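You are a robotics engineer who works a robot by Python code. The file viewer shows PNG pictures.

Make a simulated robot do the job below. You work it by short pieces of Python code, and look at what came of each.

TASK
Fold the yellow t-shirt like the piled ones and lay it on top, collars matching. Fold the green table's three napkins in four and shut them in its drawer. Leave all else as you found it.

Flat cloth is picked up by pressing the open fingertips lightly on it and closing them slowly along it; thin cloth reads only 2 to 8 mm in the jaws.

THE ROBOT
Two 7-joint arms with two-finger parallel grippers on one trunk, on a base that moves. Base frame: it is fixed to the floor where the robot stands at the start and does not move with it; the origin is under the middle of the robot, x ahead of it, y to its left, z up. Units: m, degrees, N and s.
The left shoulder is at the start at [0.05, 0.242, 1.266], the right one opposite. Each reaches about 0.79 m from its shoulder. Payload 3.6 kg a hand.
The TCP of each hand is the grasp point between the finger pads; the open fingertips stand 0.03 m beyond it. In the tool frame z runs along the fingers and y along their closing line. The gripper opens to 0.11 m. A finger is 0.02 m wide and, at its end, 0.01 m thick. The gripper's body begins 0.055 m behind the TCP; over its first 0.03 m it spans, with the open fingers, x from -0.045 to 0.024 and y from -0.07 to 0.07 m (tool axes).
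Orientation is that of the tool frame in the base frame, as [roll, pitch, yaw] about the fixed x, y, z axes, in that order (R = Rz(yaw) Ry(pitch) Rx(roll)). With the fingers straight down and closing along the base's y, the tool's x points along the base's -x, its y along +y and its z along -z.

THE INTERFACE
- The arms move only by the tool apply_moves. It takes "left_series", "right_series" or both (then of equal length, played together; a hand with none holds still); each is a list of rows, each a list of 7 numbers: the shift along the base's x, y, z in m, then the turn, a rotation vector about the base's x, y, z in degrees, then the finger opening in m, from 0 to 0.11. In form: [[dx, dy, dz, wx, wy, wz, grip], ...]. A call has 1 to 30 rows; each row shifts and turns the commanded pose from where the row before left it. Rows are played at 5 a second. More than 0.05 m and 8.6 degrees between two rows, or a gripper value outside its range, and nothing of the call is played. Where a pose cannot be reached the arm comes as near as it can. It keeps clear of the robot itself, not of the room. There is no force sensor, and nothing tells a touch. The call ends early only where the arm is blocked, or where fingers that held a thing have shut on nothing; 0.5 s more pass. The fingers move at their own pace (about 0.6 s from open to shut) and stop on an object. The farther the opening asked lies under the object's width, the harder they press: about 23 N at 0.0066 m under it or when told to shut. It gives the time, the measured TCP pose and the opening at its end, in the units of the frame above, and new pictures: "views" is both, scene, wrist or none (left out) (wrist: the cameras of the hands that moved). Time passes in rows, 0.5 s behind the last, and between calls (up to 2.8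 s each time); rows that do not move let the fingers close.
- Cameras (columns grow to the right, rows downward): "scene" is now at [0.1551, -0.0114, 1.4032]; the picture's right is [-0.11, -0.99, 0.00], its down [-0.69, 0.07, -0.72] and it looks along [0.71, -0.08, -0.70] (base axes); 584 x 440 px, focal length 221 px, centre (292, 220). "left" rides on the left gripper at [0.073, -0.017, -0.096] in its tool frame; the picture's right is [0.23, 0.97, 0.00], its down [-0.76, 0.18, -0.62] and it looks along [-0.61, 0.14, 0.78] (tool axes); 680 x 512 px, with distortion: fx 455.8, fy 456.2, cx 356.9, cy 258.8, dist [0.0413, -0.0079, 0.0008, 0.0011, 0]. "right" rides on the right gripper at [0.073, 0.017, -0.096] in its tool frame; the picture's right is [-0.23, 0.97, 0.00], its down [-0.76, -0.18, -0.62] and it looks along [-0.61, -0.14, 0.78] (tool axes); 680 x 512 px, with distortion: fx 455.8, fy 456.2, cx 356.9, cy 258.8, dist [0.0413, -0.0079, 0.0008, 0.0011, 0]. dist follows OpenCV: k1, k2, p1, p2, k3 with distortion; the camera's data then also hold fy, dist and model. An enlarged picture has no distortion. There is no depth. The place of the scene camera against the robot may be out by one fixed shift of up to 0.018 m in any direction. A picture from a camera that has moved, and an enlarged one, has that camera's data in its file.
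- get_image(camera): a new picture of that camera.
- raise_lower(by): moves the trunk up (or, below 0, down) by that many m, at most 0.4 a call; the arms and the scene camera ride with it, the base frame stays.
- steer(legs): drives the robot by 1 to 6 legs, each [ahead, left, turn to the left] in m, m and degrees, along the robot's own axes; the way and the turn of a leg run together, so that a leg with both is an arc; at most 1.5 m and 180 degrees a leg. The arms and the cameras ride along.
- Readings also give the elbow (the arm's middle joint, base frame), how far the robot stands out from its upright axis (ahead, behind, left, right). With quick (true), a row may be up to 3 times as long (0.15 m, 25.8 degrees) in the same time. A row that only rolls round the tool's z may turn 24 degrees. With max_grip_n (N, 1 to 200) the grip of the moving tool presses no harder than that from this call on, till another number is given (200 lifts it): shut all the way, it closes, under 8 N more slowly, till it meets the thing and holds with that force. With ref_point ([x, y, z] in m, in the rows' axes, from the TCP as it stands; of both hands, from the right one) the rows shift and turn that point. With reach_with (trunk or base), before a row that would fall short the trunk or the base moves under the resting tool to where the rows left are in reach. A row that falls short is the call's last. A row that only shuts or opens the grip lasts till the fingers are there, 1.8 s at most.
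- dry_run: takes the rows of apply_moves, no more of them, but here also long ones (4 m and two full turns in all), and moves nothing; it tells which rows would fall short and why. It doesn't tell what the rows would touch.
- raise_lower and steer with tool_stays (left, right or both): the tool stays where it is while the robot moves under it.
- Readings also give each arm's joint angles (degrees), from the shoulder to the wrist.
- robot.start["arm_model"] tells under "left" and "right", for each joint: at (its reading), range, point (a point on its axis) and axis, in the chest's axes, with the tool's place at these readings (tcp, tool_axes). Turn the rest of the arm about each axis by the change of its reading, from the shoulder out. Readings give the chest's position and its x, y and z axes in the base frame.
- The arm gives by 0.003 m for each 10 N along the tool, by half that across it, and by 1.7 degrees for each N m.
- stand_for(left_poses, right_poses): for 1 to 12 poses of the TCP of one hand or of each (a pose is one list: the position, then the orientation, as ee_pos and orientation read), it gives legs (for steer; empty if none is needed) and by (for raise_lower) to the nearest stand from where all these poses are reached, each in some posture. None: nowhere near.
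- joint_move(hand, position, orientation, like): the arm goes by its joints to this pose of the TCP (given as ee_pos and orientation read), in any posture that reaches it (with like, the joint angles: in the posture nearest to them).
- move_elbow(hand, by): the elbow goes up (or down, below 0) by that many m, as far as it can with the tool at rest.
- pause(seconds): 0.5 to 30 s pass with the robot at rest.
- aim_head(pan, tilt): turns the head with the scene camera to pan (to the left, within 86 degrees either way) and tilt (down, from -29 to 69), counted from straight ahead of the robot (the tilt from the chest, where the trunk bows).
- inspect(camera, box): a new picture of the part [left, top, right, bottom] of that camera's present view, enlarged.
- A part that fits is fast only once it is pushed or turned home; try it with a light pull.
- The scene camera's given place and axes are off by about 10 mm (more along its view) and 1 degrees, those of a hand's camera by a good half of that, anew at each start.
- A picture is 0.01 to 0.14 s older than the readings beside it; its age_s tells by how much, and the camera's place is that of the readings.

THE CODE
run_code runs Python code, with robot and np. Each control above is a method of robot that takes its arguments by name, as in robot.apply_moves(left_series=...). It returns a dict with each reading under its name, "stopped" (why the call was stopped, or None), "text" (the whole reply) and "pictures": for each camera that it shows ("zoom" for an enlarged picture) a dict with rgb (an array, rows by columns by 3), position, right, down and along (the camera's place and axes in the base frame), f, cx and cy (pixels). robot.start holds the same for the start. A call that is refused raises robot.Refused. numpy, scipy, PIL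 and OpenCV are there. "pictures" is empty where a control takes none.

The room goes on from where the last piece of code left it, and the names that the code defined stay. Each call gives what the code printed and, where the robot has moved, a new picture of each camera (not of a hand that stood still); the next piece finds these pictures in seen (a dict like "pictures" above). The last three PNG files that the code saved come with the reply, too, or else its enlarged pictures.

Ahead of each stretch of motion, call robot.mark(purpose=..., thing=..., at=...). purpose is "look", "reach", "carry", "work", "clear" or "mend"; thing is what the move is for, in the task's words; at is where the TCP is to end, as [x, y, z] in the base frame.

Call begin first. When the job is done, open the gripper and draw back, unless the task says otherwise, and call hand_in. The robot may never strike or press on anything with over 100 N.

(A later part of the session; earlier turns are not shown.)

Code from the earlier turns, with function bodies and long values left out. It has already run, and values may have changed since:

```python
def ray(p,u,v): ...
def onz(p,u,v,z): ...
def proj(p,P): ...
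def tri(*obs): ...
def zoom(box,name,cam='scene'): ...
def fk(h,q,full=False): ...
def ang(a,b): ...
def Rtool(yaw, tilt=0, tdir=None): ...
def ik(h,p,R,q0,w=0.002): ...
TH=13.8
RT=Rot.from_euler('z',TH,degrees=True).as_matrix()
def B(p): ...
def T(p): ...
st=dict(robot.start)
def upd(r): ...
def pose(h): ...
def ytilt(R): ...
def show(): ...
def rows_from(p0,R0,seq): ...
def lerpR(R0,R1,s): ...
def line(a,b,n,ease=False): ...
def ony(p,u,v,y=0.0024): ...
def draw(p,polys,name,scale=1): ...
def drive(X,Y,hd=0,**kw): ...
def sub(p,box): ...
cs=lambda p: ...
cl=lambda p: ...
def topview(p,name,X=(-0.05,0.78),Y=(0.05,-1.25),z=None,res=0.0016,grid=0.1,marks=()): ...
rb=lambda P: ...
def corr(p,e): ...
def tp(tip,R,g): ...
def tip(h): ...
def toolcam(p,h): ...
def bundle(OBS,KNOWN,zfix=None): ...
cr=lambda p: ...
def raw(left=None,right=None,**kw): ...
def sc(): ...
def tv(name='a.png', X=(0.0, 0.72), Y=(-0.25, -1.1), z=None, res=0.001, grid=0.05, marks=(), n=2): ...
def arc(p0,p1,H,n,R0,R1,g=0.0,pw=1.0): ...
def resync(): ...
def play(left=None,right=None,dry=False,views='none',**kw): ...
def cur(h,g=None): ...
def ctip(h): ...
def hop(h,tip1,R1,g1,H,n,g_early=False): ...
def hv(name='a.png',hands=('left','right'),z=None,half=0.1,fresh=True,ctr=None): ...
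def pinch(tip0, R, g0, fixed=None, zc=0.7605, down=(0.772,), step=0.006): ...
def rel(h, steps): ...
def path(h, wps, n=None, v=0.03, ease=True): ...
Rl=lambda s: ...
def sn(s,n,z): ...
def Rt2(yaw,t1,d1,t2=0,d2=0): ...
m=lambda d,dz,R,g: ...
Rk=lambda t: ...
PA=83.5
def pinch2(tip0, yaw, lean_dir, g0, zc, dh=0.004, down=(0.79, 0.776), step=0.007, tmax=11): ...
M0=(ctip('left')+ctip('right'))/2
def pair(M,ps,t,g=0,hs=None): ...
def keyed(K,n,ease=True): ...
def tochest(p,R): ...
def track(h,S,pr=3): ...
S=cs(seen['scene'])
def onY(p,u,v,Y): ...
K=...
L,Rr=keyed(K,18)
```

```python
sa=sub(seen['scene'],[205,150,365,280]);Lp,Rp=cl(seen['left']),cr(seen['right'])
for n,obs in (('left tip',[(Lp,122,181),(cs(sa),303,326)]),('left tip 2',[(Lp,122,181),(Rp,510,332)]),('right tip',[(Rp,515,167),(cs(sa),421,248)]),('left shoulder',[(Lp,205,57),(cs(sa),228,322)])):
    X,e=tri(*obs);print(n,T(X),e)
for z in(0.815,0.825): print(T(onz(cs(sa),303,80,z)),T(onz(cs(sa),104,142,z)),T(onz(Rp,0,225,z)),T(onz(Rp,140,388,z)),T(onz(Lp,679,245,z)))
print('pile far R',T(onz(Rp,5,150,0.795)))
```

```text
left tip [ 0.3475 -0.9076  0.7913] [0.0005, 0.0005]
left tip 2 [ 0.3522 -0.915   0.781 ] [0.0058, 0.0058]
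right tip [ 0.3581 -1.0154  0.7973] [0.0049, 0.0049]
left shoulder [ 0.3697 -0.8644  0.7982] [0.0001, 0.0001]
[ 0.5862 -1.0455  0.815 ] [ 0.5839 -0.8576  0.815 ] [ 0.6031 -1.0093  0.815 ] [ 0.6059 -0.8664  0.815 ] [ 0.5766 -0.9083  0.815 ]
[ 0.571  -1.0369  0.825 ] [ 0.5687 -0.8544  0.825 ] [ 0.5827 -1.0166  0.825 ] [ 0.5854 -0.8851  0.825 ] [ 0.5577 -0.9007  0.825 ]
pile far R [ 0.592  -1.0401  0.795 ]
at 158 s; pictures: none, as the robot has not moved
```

```python
L=[];Rr=[]
for x,z,t,g in((0.405,0.814,14,0),(0.404,0.809,11,0),(0.400,0.807,8,0.016),(0.394,0.8065,6,0.028),(0.388,0.8065,5,0.04),(0.381,0.8065,4,0.054),(0.379,0.812,4,0.056),(0.378,0.826,6,0.056),(0.376,0.845,10,0.056)):
    a,b=pair([x,-0.956,z],1,t,g);L.append(a);Rr.append(b)
robot.mark(purpose='clear',thing='folded yellow t-shirt',at=B([0.37,-0.885,0.875]).tolist())
play(left=L,right=Rr);show();zoom([205,150,365,280],'a.png');hv('b.png',z=0.81,half=0.12)
```

```text
t 160.2 stopped None | robot T [-0.1998 -0.6178] -25.0 chest T [-0.1031 -0.6616  1.0501] bow 17.2 trunk [-0.162, 0.601] [0.74, 0.31, 0.3, 0.38]
left tcp [ 0.373  -0.884   0.8744] tip [ 0.3781 -0.8841  0.8448] (np.float64(90.9), np.float64(9.8), np.float64(-1.0)) grip 0.0543 q [109.4, 2.3, -90.1, 63.6, 117.6, -109.7, 32.5] elbow [ 0.2919 -0.5978  1.0559]
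right tcp [ 0.3683 -1.0275  0.8749] tip [ 0.3734 -1.0275  0.8453] (np.float64(-89.1), np.float64(9.8), np.float64(-0.0)) grip 0.0546 q [110.9, 19.9, -93.4, 62.9, -118.3, 96.3, 78.1] elbow [ 0.0522 -1.0879  1.0619]
at 160 s; pictures: scene, right, left, a.png, b.png
```

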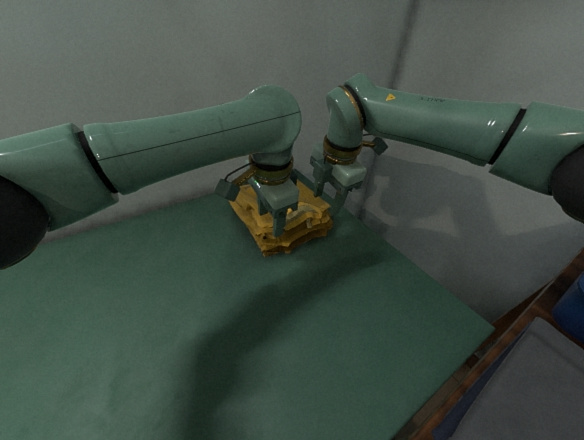

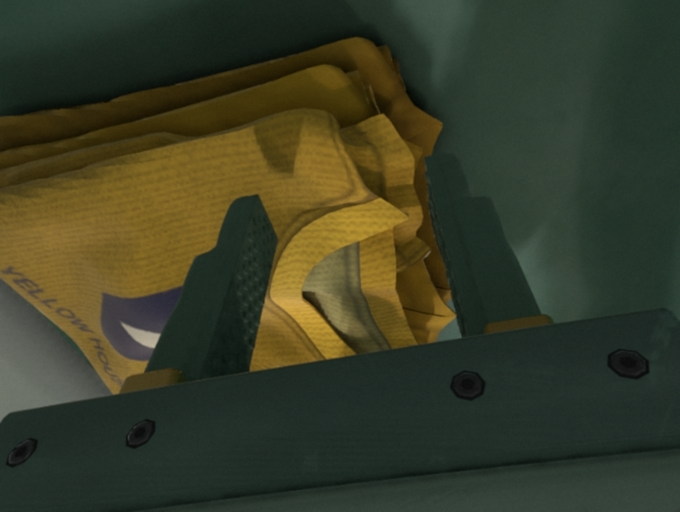

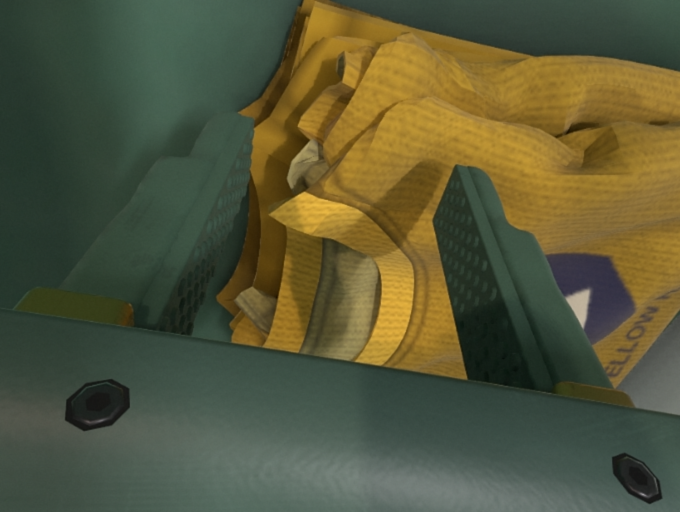

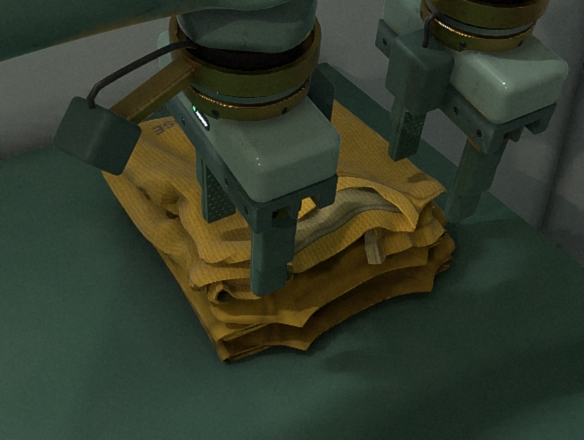

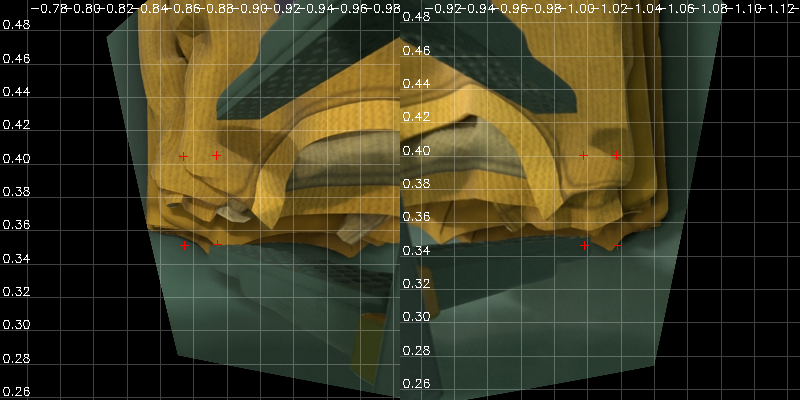

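```python
def rT(a,l,z):
    x,y,h=st['robot x, y, heading'];c=T([x,y,0]);h=np.radians(h-TH)
    return np.array([c[0]+a*np.cos(h)-l*np.sin(h),c[1]+a*np.sin(h)+l*np.cos(h),z])
L=path('left',[([0.37,-0.84,0.89],Rtool(86,6,0),0.04),(rT(0.55,0.20,0.89),Rtool(65),0.028)],n=10)
Rr=path('right',[([0.36,-1.025,0.88],Rtool(-96,6,0),0.04),(rT(0.55,-0.20,0.90),Rtool(-115),0.028)],n=10)
if play(left=L,right=Rr,dry=True): play(left=L,right=Rr);show();sa=zoom([215,155,345,265],'a.png');tv('b.png',X=(0.28,0.66),Y=(-0.78,-1.12),z=0.815,res=0.0008)
```

```text
every row is in reach
t 162.8 stopped None | robot T [-0.1997 -0.6178] -25.0 chest T [-0.1029 -0.6618  1.05  ] bow 17.2 trunk [-0.162, 0.601] [0.61, 0.31, 0.5, 0.49]
left tcp [ 0.3837 -0.6687  0.9197] tip [ 0.3836 -0.6689  0.8897] (np.float64(65.0), np.float64(0.3), np.float64(-115.0)) grip 0.0293 q [111.1, 41.8, -83.3, 99.8, 136.6, -121.8, 10.5] elbow [ 0.3226 -0.3885  1.0651]
right tcp [ 0.2136 -1.0311  0.9299] tip [ 0.2137 -1.031   0.8999] (np.float64(-114.9), np.float64(0.2), np.float64(39.0)) grip 0.0288 q [119.4, 42.0, -92.8, 99.6, -118.1, 114.7, 109.7] elbow [-0.0446 -1.162   1.0959]
at 163 s; pictures: scene, right, left, a.png, b.png
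```

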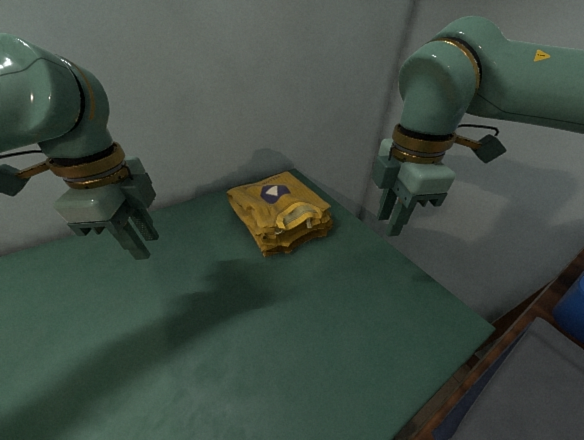

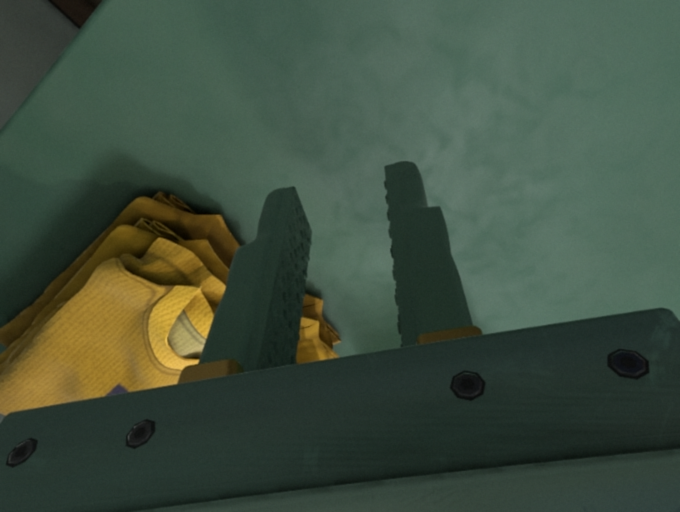

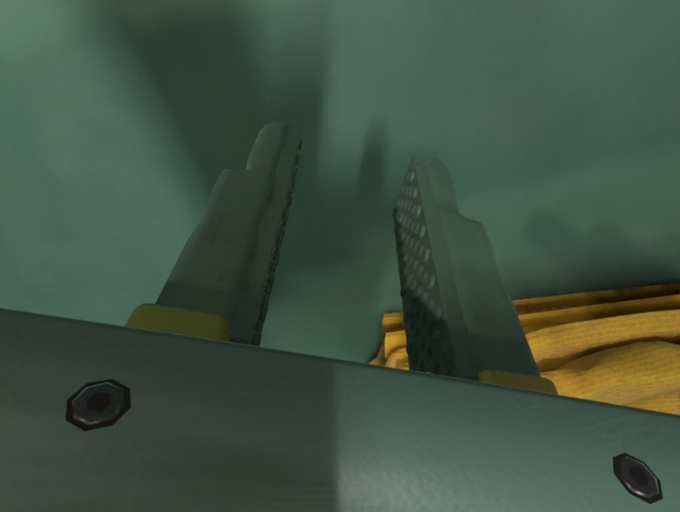

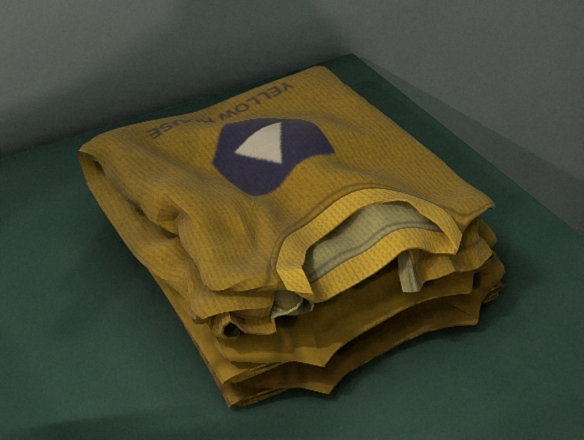

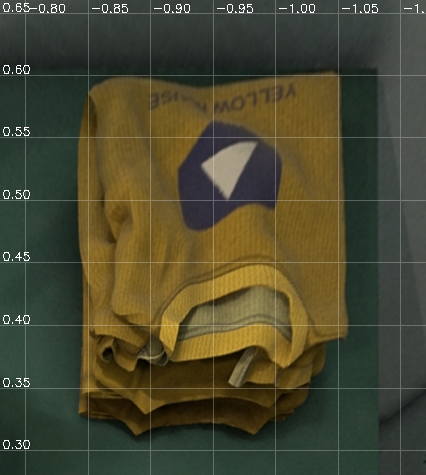

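```python
robot.mark(purpose='reach',thing='pink napkin',at=B([0.28,-0.03,0.795]).tolist())
drive(-0.32,-0.17,0);resync();show()
tv('a.png',X=(0.0,0.72),Y=(0.08,-0.4),res=0.0009);zoom([205,150,365,270],'b.png');
```

```text
t 166.3 stopped None | robot T [-0.3201 -0.1697] -0.2 chest T [-0.2141 -0.1675  1.0503] bow 17.2 trunk [-0.163, 0.6] [0.61, 0.31, 0.5, 0.49]
left tcp [0.2295 0.031  0.9194] tip [0.2295 0.0309 0.8894] (np.float64(90.0), np.float64(0.3), np.float64(-90.0)) grip 0.0293 q [111.0, 41.8, -83.3, 99.9, 136.5, -121.8, 10.7] elbow [0.0565 0.2593 1.0651]
right tcp [ 0.2286 -0.3688  0.9301] tip [ 0.2287 -0.3687  0.9001] (np.float64(-89.9), np.float64(0.2), np.float64(64.0)) grip 0.0288 q [119.4, 41.9, -92.8, 99.6, -118.1, 114.7, 109.6] elbow [ 0.0499 -0.5972  1.096 ]
at 166 s; pictures: scene, right, left, a.png, b.png
```

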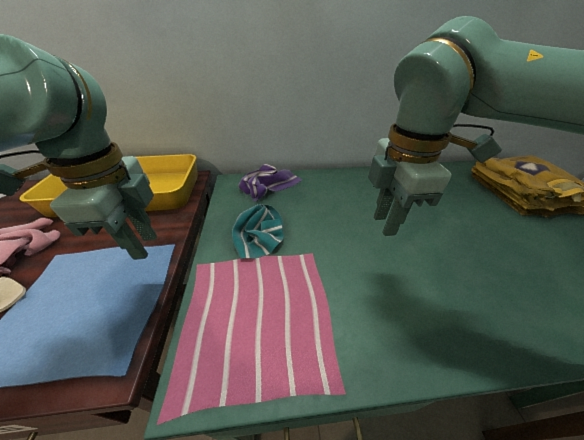

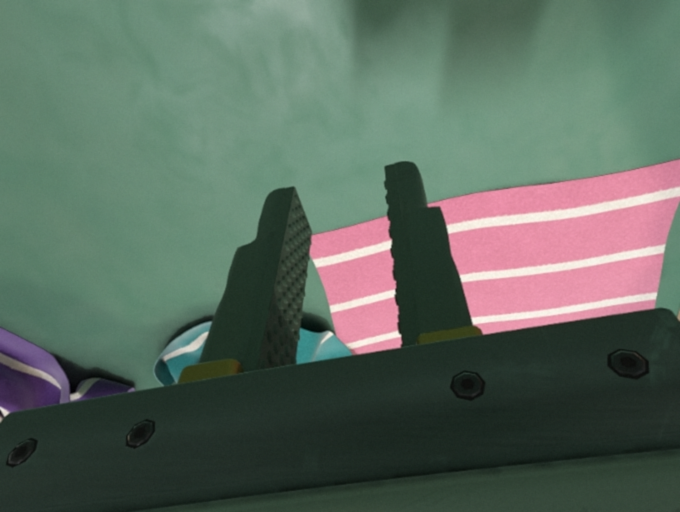

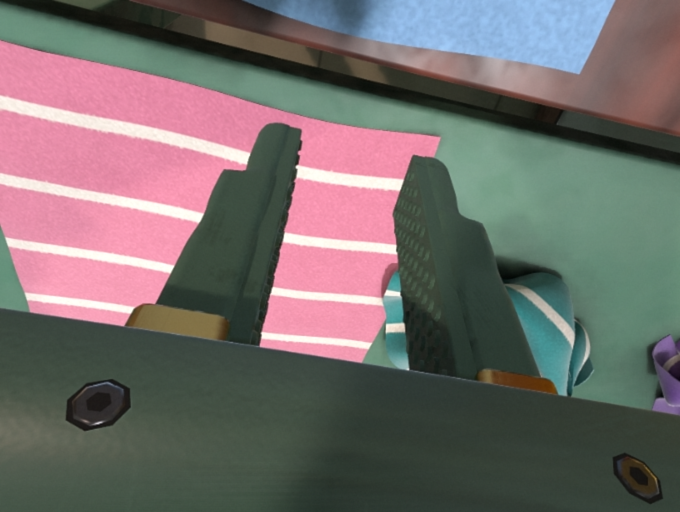

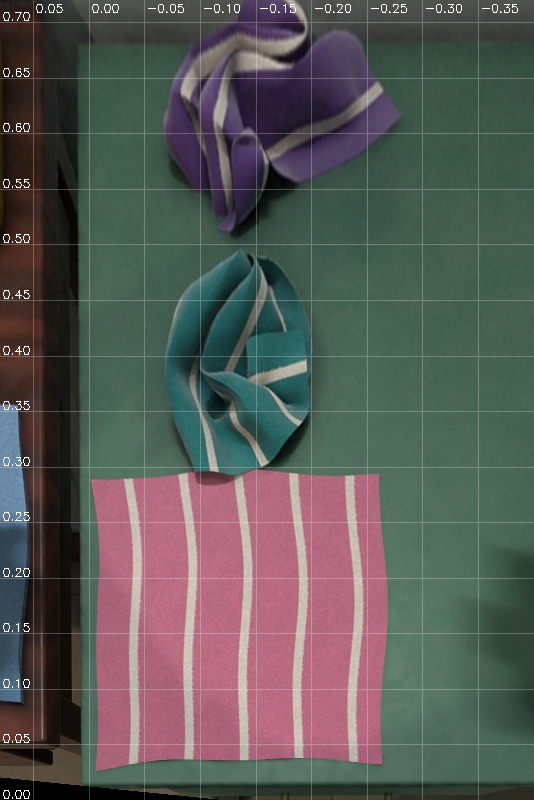

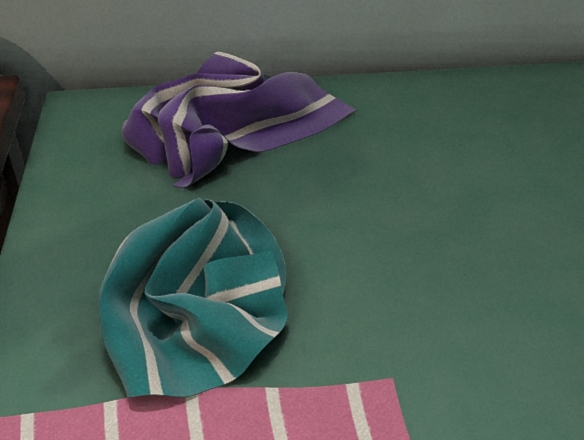

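```python
drive(-0.37,-0.15,0);resync()
L=path('left',[([0.24,0.0,0.84],Rtool(90),0.026),([0.271,-0.021,0.788],Rtool(90),0.024)],n=7)
Rr=path('right',[([0.24,-0.28,0.845],Rtool(-90),0.026),([0.276,-0.243,0.788],Rtool(-90),0.024)],n=7)
if play(left=L,right=Rr,dry=True): play(left=L,right=Rr);show();hv(z=0.762,half=0.06)
```

```text
every row is in reach
t 169.9 stopped None | robot T [-0.3705 -0.147 ] 0.2 chest T [-0.2639 -0.148   1.0502] bow 17.2 trunk [-0.163, 0.6] [0.7, 0.3, 0.39, 0.36]
left tcp [ 0.2706 -0.0213  0.8173] tip [ 0.2707 -0.0213  0.7873] (np.float64(89.9), np.float64(0.2), np.float64(-27.0)) grip 0.0233 q [98.1, 19.8, -80.9, 68.4, 116.6, -112.6, -5.5] elbow [0.0549 0.173  1.0009]
right tcp [ 0.2756 -0.2431  0.8179] tip [ 0.2756 -0.2431  0.7879] (np.float64(-89.8), np.float64(0.1), np.float64(90.0)) grip 0.0257 q [105.5, 14.6, -94.4, 63.3, -121.1, 102.4, 106.7] elbow [ 0.0638 -0.4399  1.0333]
at 170 s; pictures: scene, right, left, a.png
```

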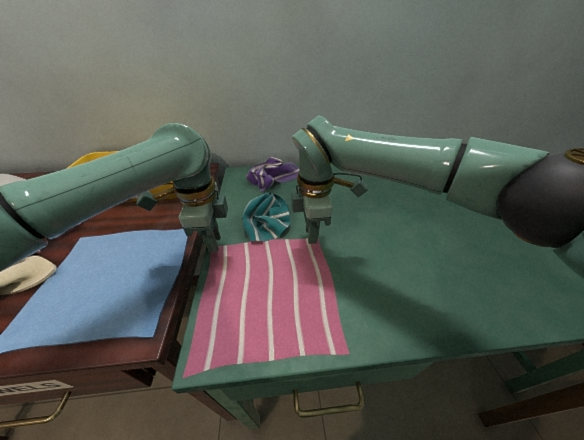

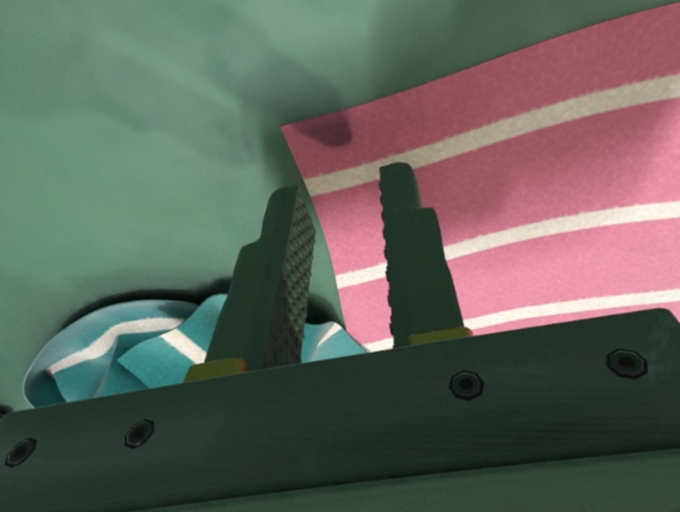

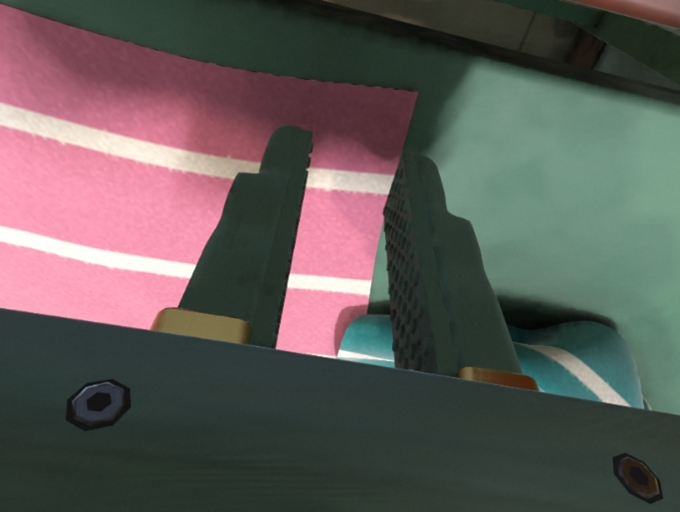

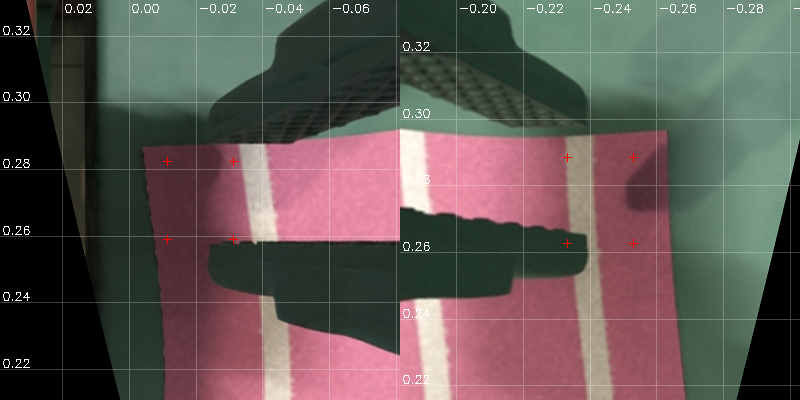

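```python
L=pinch([0.2705,-0.021],Rtool(90),0.024,(-1,0),0.7585,down=(0.771,),step=0.005);Rr=pinch([0.278,-0.245],Rtool(-90),0.025,(-1,0),0.7598,down=(0.771,),step=0.005)
robot.mark(purpose='work',thing='pink napkin, first fold',at=B([0.062,-0.023,0.80]).tolist())
play(left=L,right=Rr);show()
if min(st['left_grip_width'],st['right_grip_width'])>0.0012:
    sq=dict(left=arc(ctip('left'),[0.062,-0.024,0.771],0.078,15,Rtool(90),Rtool(90,6,0)),right=arc(ctip('right'),[0.070,-0.247,0.772],0.078,15,Rtool(-90),Rtool(-90,6,0)))
    if play(**sq,dry=True): play(**sq);show();hv(z=0.763,half=0.08)
```

```text
t 171.7 stopped None | robot T [-0.3705 -0.147 ] 0.2 chest T [-0.2648 -0.1479  1.0502] bow 17.2 trunk [-0.163, 0.6] [0.69, 0.3, 0.4, 0.36]
left tcp [ 0.2607 -0.0216  0.7918] tip [ 0.2607 -0.0218  0.7618] (np.float64(89.8), np.float64(0.3), np.float64(-72.0)) grip 0.0 q [95.1, 20.8, -81.1, 70.9, 113.4, -109.9, -5.7] elbow [0.0497 0.1782 0.9851]
right tcp [ 0.2674 -0.2445  0.7936] tip [ 0.2676 -0.2445  0.7636] (np.float64(-89.8), np.float64(0.4), np.float64(14.0)) grip 0.0081 q [102.8, 15.8, -94.5, 65.9, -122.4, 99.7, 109.6] elbow [ 0.0611 -0.4467  1.019 ]
at 172 s; pictures: scene, right, left
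```

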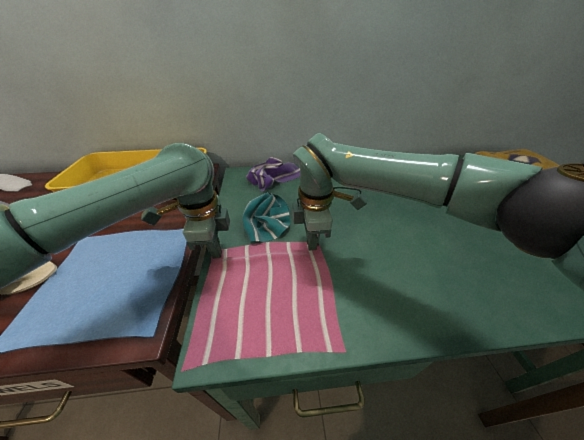

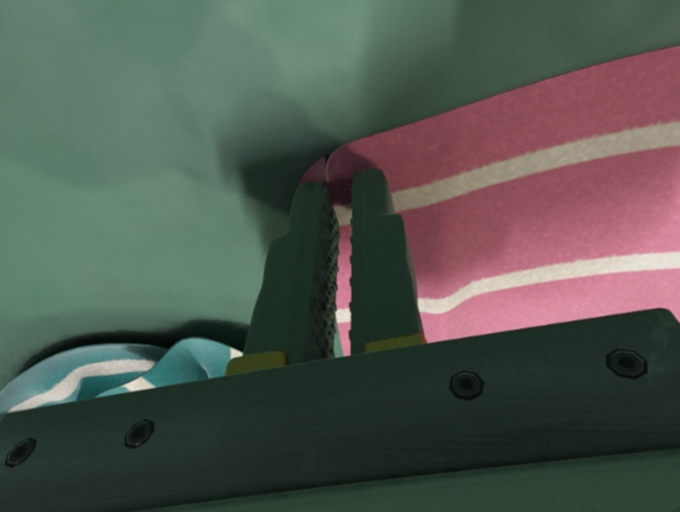

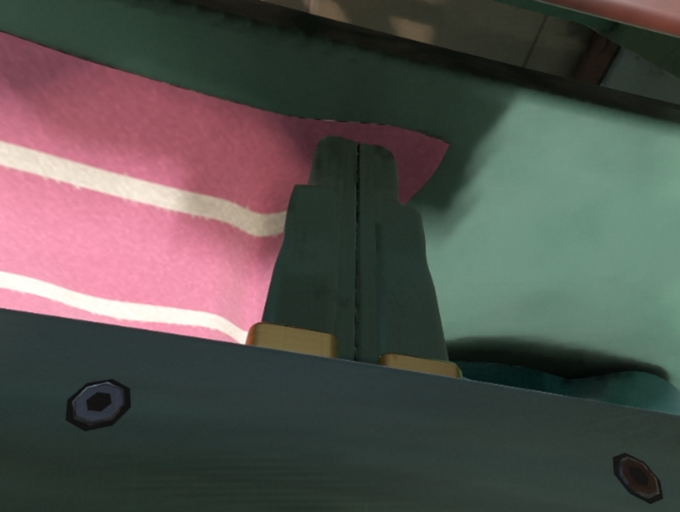

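```python
zoom([230,90,480,280],'a.png','left');zoom([240,110,440,260],'b.png','right');tv('c.png',X=(0.0,0.36),Y=(0.05,-0.32),res=0.0007,z=0.762);
```

```text
at 172 s; pictures: a.png, b.png, c.png
```

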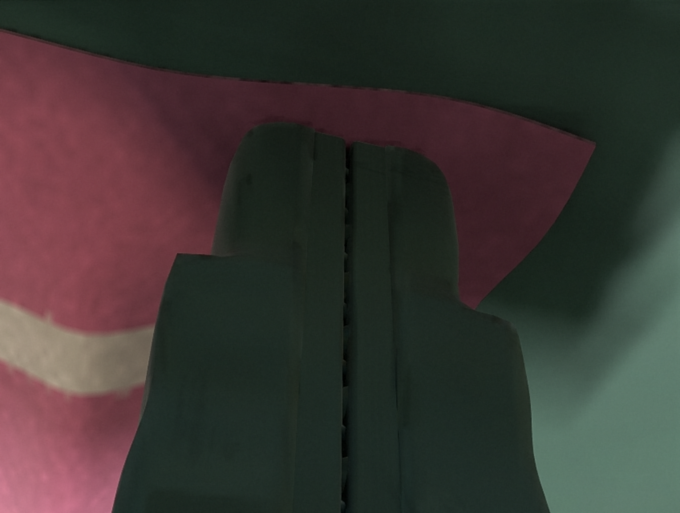

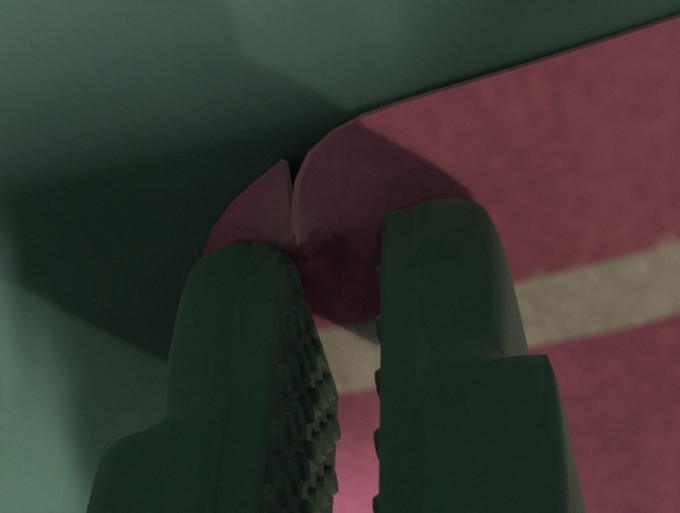

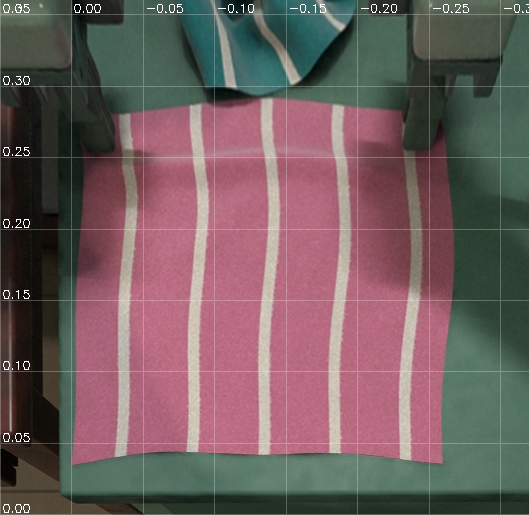

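```python
robot.mark(purpose='mend',thing='pink napkin, pinch wider',at=B([0.262,-0.02,0.79]).tolist())
L=[tp([0.261,-0.02,z],Rtool(90),g) for z,g in((0.766,0.012),(0.773,0.03),(0.776,0.042))]
Rr=[tp([0.268,-0.243,z],Rtool(-90),g) for z,g in((0.7625,0.02),(0.772,0.032),(0.776,0.042))]
play(left=L,right=Rr);show();hv(z=0.762,half=0.06)
```

```text
t 172.8 stopped None | robot T [-0.3705 -0.147 ] 0.2 chest T [-0.2641 -0.1479  1.0501] bow 17.2 trunk [-0.163, 0.6] [0.7, 0.3, 0.4, 0.36]
left tcp [ 0.2605 -0.0202  0.8059] tip [ 0.2605 -0.0201  0.7759] (np.float64(89.8), np.float64(0.2), np.float64(63.0)) grip 0.042 q [96.8, 21.2, -81.3, 71.9, 115.4, -111.8, -4.0] elbow [0.0514 0.1799 0.9939]
right tcp [ 0.2675 -0.243   0.8068] tip [ 0.2673 -0.243   0.7768] (np.float64(-89.8), np.float64(0.2), np.float64(154.0)) grip 0.0418 q [104.4, 15.6, -94.4, 65.9, -121.6, 101.4, 108.7] elbow [ 0.0626 -0.4458  1.0272]
at 173 s; pictures: scene, right, left, a.png
```

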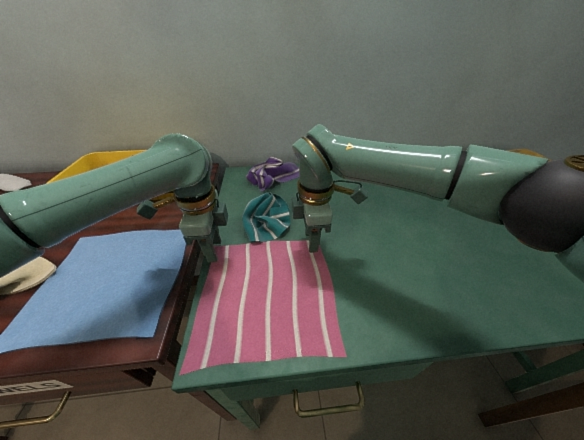

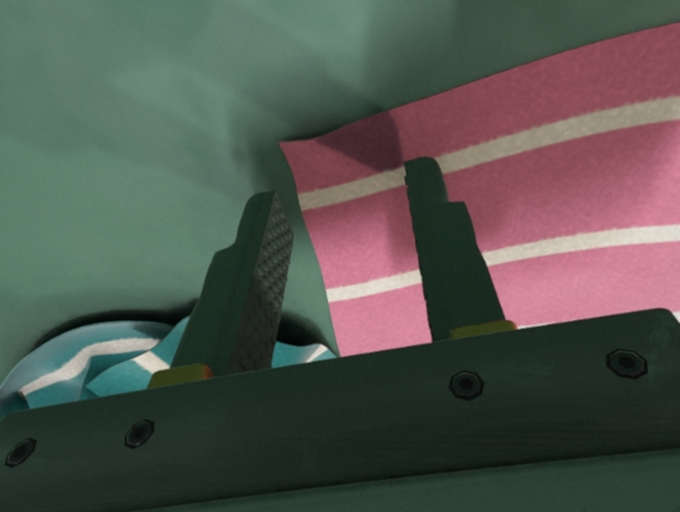

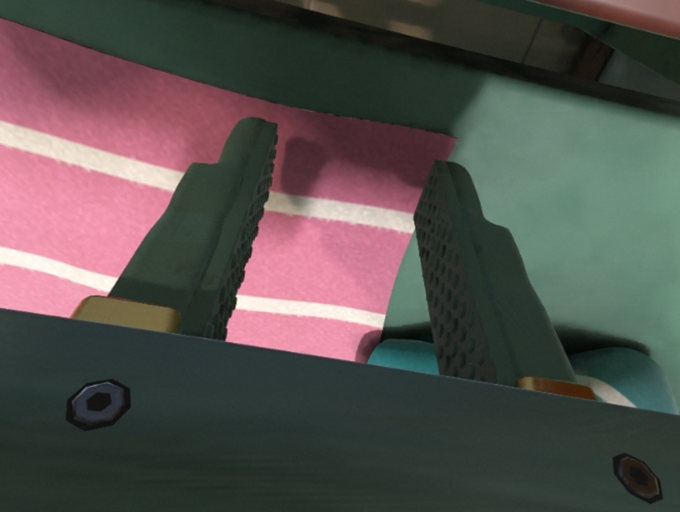

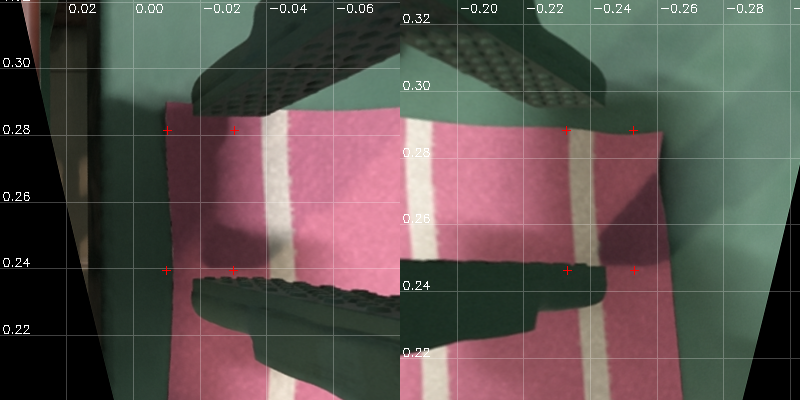

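```python
L=pinch([0.261,-0.024],Rtool(90),0.042,(-1,0),0.7592,down=(0.767,),step=0.006);Rr=pinch([0.261,-0.244],Rtool(-90),0.042,(-1,0),0.7607,down=(0.768,),step=0.006)
robot.mark(purpose='work',thing='pink napkin, first fold',at=B([0.08,-0.023,0.80]).tolist())
play(left=L,right=Rr);show();tv('c.png',X=(0.0,0.36),Y=(0.05,-0.32),res=0.0007,z=0.762);
```

```text
t 175.1 stopped None | robot T [-0.3705 -0.147 ] 0.2 chest T [-0.2646 -0.1479  1.0502] bow 17.2 trunk [-0.163, 0.6] [0.67, 0.3, 0.41, 0.38]
left tcp [ 0.242  -0.0242  0.7918] tip [ 0.2421 -0.0242  0.7618] (np.float64(89.8), np.float64(0.1), np.float64(-0.0)) grip 0.0022 q [95.0, 23.0, -82.0, 77.2, 114.0, -110.1, -1.3] elbow [0.0465 0.1895 0.9852]
right tcp [ 0.2412 -0.2438  0.7936] tip [ 0.2414 -0.2438  0.7636] (np.float64(-89.8), np.float64(0.3), np.float64(0.0)) grip 0.0024 q [102.7, 19.5, -94.3, 75.4, -123.7, 100.0, 115.4] elbow [ 0.0574 -0.4661  1.019 ]
at 175 s; pictures: scene, right, left, c.png
```

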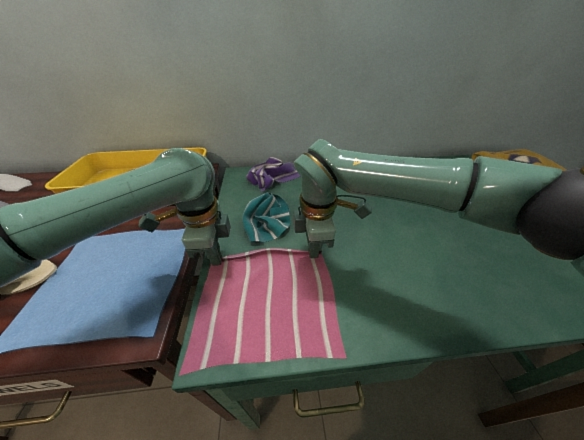

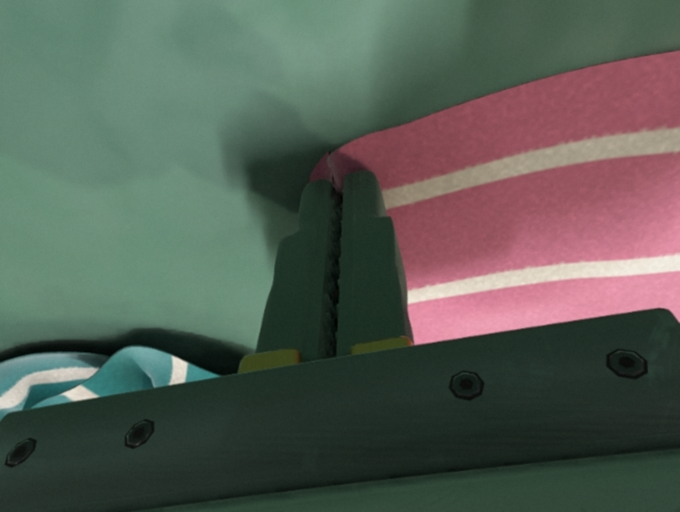

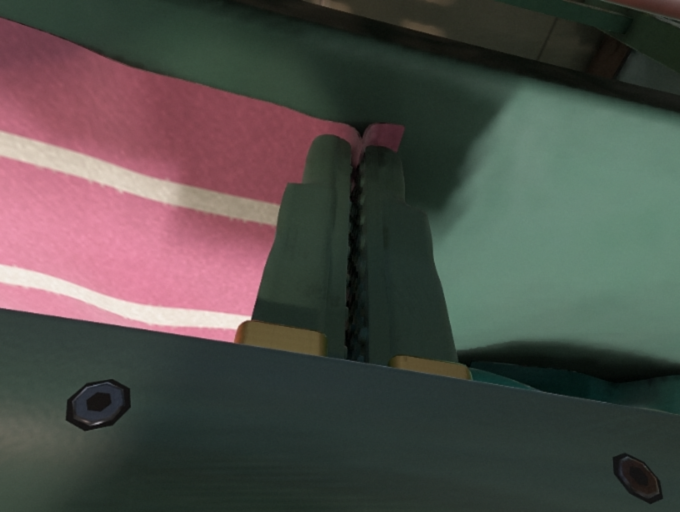

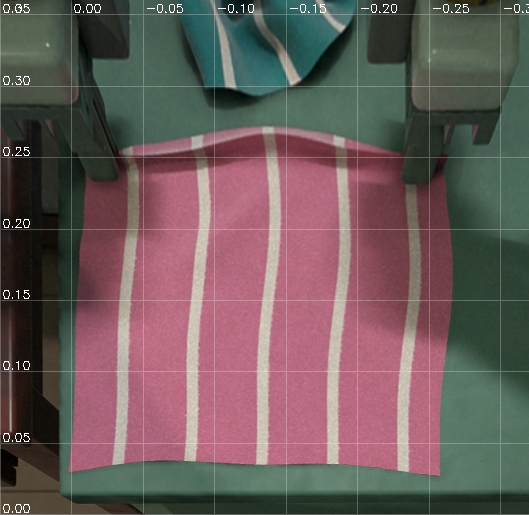

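```python
sq=dict(left=arc(ctip('left'),[0.084,-0.016,0.774],0.058,14,Rtool(90),Rtool(90,25,0)),right=arc(ctip('right'),[0.082,-0.238,0.775],0.058,14,Rtool(-90),Rtool(-90,25,0)))
if play(**sq,dry=True): play(**sq);show();hv(z=0.763,half=0.1)
```

```text
every row is in reach
t 178.3 stopped None | robot T [-0.3705 -0.147 ] 0.2 chest T [-0.2638 -0.1479  1.05  ] bow 17.2 trunk [-0.163, 0.6] [0.48, 0.3, 0.48, 0.43]
left tcp [ 0.0711 -0.0155  0.8014] tip [ 0.0837 -0.0155  0.7742] (np.float64(90.1), np.float64(25.0), np.float64(0.0)) grip 0.0022 q [95.2, 40.2, -94.7, 138.2, 86.9, -113.0, 45.4] elbow [0.0053 0.2725 0.9889]
right tcp [ 0.0687 -0.2376  0.8024] tip [ 0.0812 -0.2377  0.7751] (np.float64(-89.9), np.float64(24.7), np.float64(-0.0)) grip 0.0022 q [104.0, 29.6, -102.6, 134.4, -160.5, 108.4, 163.0] elbow [ 0.0392 -0.5184  1.022 ]
at 178 s; pictures: scene, right, left, a.png
```

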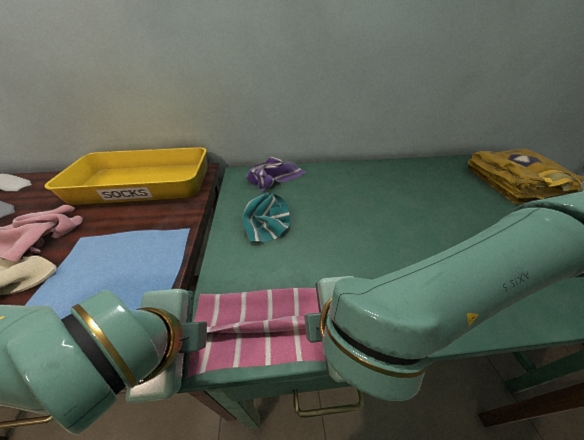

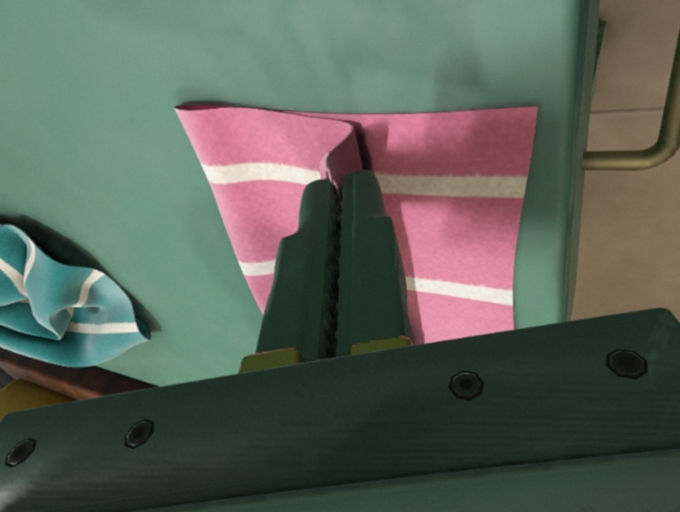

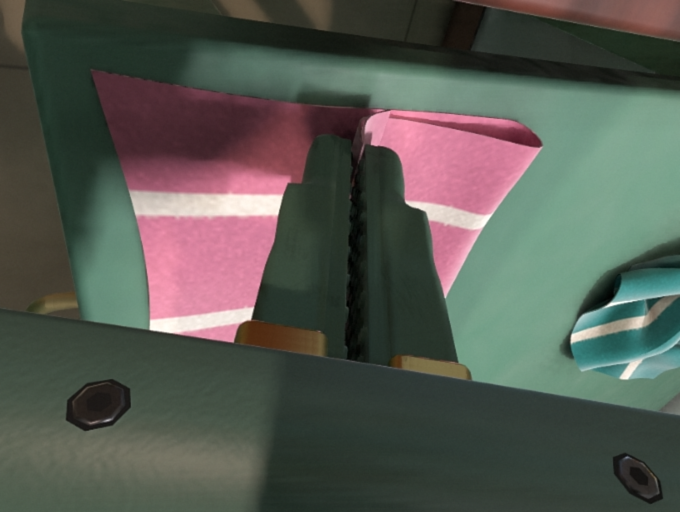

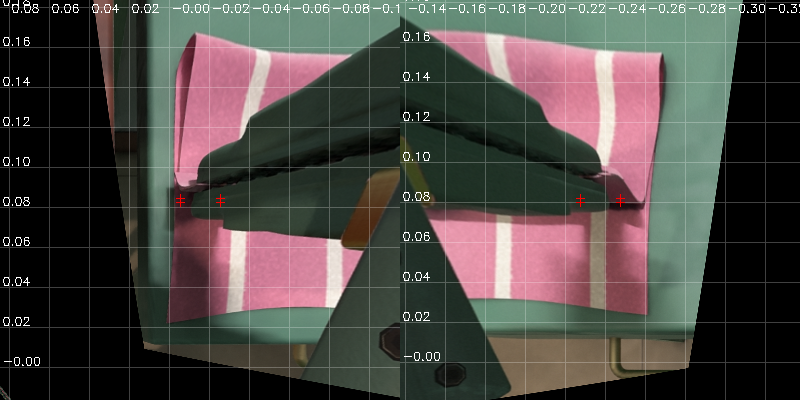

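```python
def sweep_release(h,yaw,t0,ldir,dist=0.05,g=0.024,up=0.035):
    # ldir: heading the fingers lean toward (the fold line); the sweep goes the other way
    d=-np.array([np.cos(np.radians(ldir)),np.sin(np.radians(ldir))]);Rk=lambda s:Rtool(yaw,t0*s,ldir)
    return rel(h,[(*(d*dist*a),dz,Rk(s),gg) for a,dz,s,gg in((0.03,0.001,0.95,0.013),(0.15,0.002,0.75,g),(0.38,0.002,0.5,g),(0.62,0.001,0.25,g),(0.85,0.001,0.05,g),(1.0,0.01,0,g),(1.0,up,0,g+0.006))])
sq=dict(left=sweep_release('left',90,25,0),right=sweep_release('right',-90,25,0))
robot.mark(purpose='clear',thing='pink napkin',at=B([0.034,-0.016,0.84]).tolist())
if play(**sq,dry=True): play(**sq);show();hv(z=0.763,half=0.1,ctr=dict(left=(0.09,-0.06),right=(0.09,-0.2)))
```

```text
every row is in reach
t 180.2 stopped None | robot T [-0.3705 -0.147 ] 0.2 chest T [-0.264  -0.1478  1.05  ] bow 17.2 trunk [-0.163, 0.6] [0.48, 0.3, 0.48, 0.44]
left tcp [ 0.0335 -0.0152  0.8391] tip [ 0.0335 -0.0152  0.8091] (np.float64(90.0), np.float64(0.1), np.float64(135.0)) grip 0.0301 q [104.8, 40.1, -90.7, 131.6, 122.1, -108.9, 36.5] elbow [0.0115 0.273  1.0329]
right tcp [ 0.0311 -0.238   0.8397] tip [ 0.031  -0.238   0.8097] (np.float64(-90.0), np.float64(0.2), np.float64(180.0)) grip 0.0304 q [103.9, 31.5, -89.6, 128.1, -128.7, 110.5, 150.9] elbow [ 0.0351 -0.5275  1.0281]
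at 180 s; pictures: scene, right, left, a.png
```

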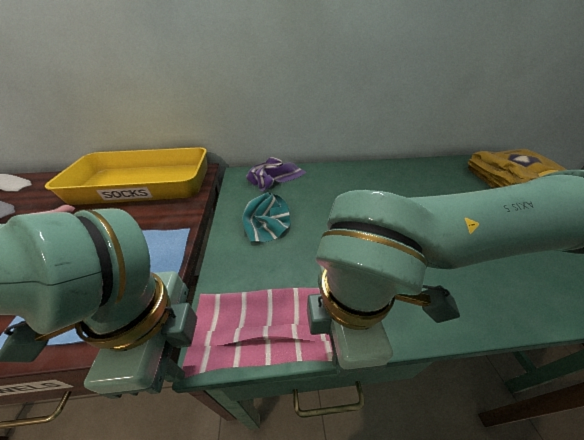

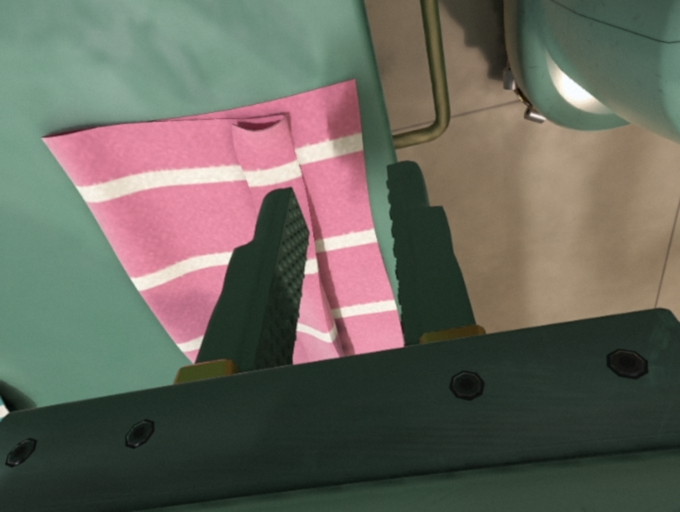

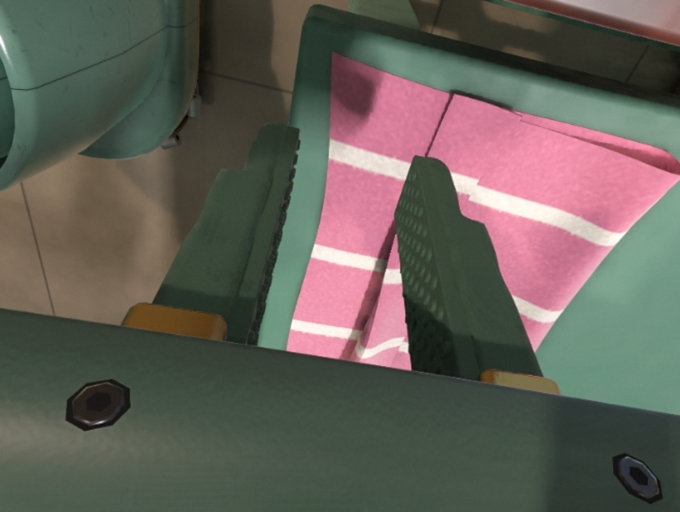

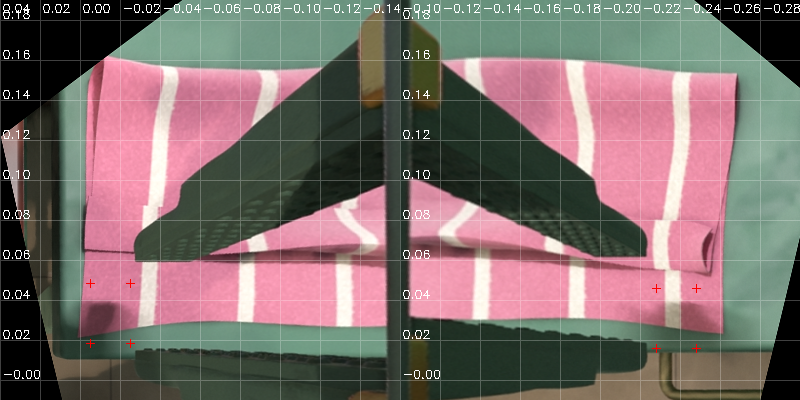

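```python
L=path('left',[([0.09,-0.02,0.805],Rtool(90),0.042),([0.132,-0.024,0.785],Rtool(90),0.042)],n=4)+pinch([0.133,-0.024],Rtool(90),0.042,(-1,0),0.760,down=(0.769,))
Rr=path('right',[([0.09,-0.238,0.805],Rtool(-90),0.042),([0.128,-0.238,0.785],Rtool(-90),0.042)],n=4)+pinch([0.129,-0.238],Rtool(-90),0.042,(-1,0),0.7615,down=(0.77,))
for S in(L,Rr):
    p,R,g=S[-1];S+=[(p+[-a,0,b],R,0) for a,b in((0.002,0.012),(0.008,0.035),(0.02,0.062),(0.033,0.09),(0.04,0.112),(0.043,0.125))]
robot.mark(purpose='mend',thing='pink napkin, drop the turned edge open',at=B([0.07,-0.024,0.915]).tolist())
if play(left=L,right=Rr,dry=True): play(left=L,right=Rr);show()
```

```text
every row is in reach
t 185.0 stopped None | robot T [-0.3705 -0.147 ] 0.2 chest T [-0.2638 -0.1479  1.0498] bow 17.2 trunk [-0.163, 0.6] [0.5, 0.3, 0.47, 0.43]
left tcp [ 0.0713 -0.0232  0.9155] tip [ 0.0713 -0.0232  0.8855] (np.float64(90.0), np.float64(0.1), np.float64(180.0)) grip 0.0022 q [115.1, 37.3, -86.5, 121.9, 137.8, -114.8, 33.0] elbow [0.0167 0.2607 1.083 ]
right tcp [ 0.0664 -0.2375  0.9167] tip [ 0.0664 -0.2375  0.8867] (np.float64(-89.8), np.float64(0.1), np.float64(0.0)) grip 0.0022 q [114.1, 30.9, -85.0, 119.9, -119.3, 115.8, 141.0] elbow [ 0.0348 -0.5243  1.081 ]
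at 185 s; pictures: scene, right, left
```

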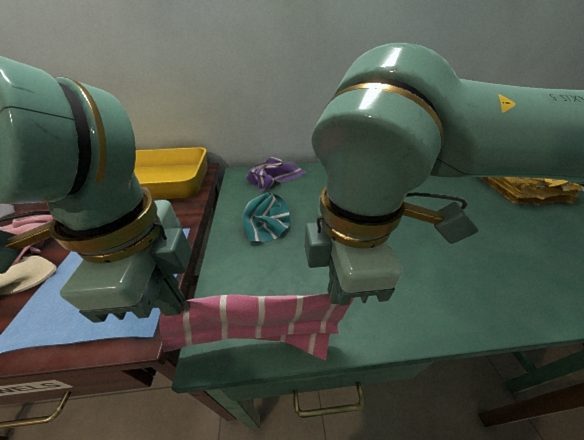

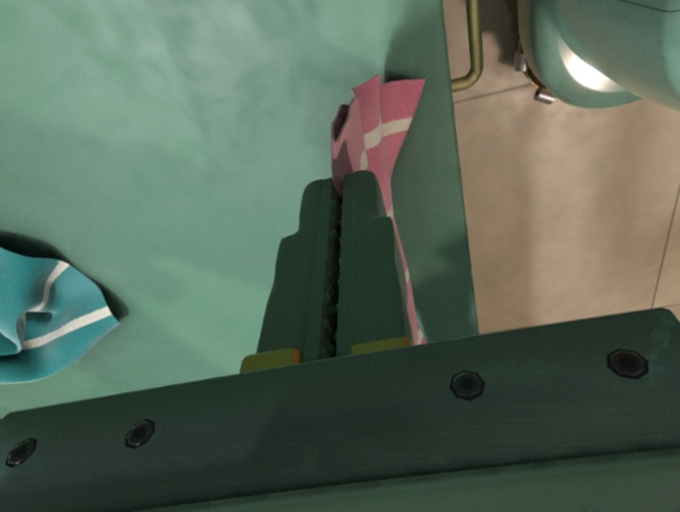

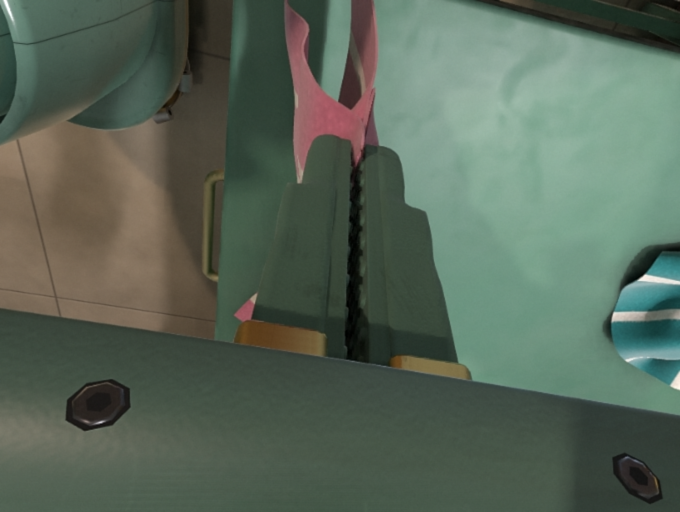

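```python
sa=zoom([150,260,370,380],'a.png');ra=zoom([290,50,470,200],'b.png','right');la=zoom([230,0,450,180],'c.png','left')
```

```text
at 185 s; pictures: a.png, b.png, c.png
```

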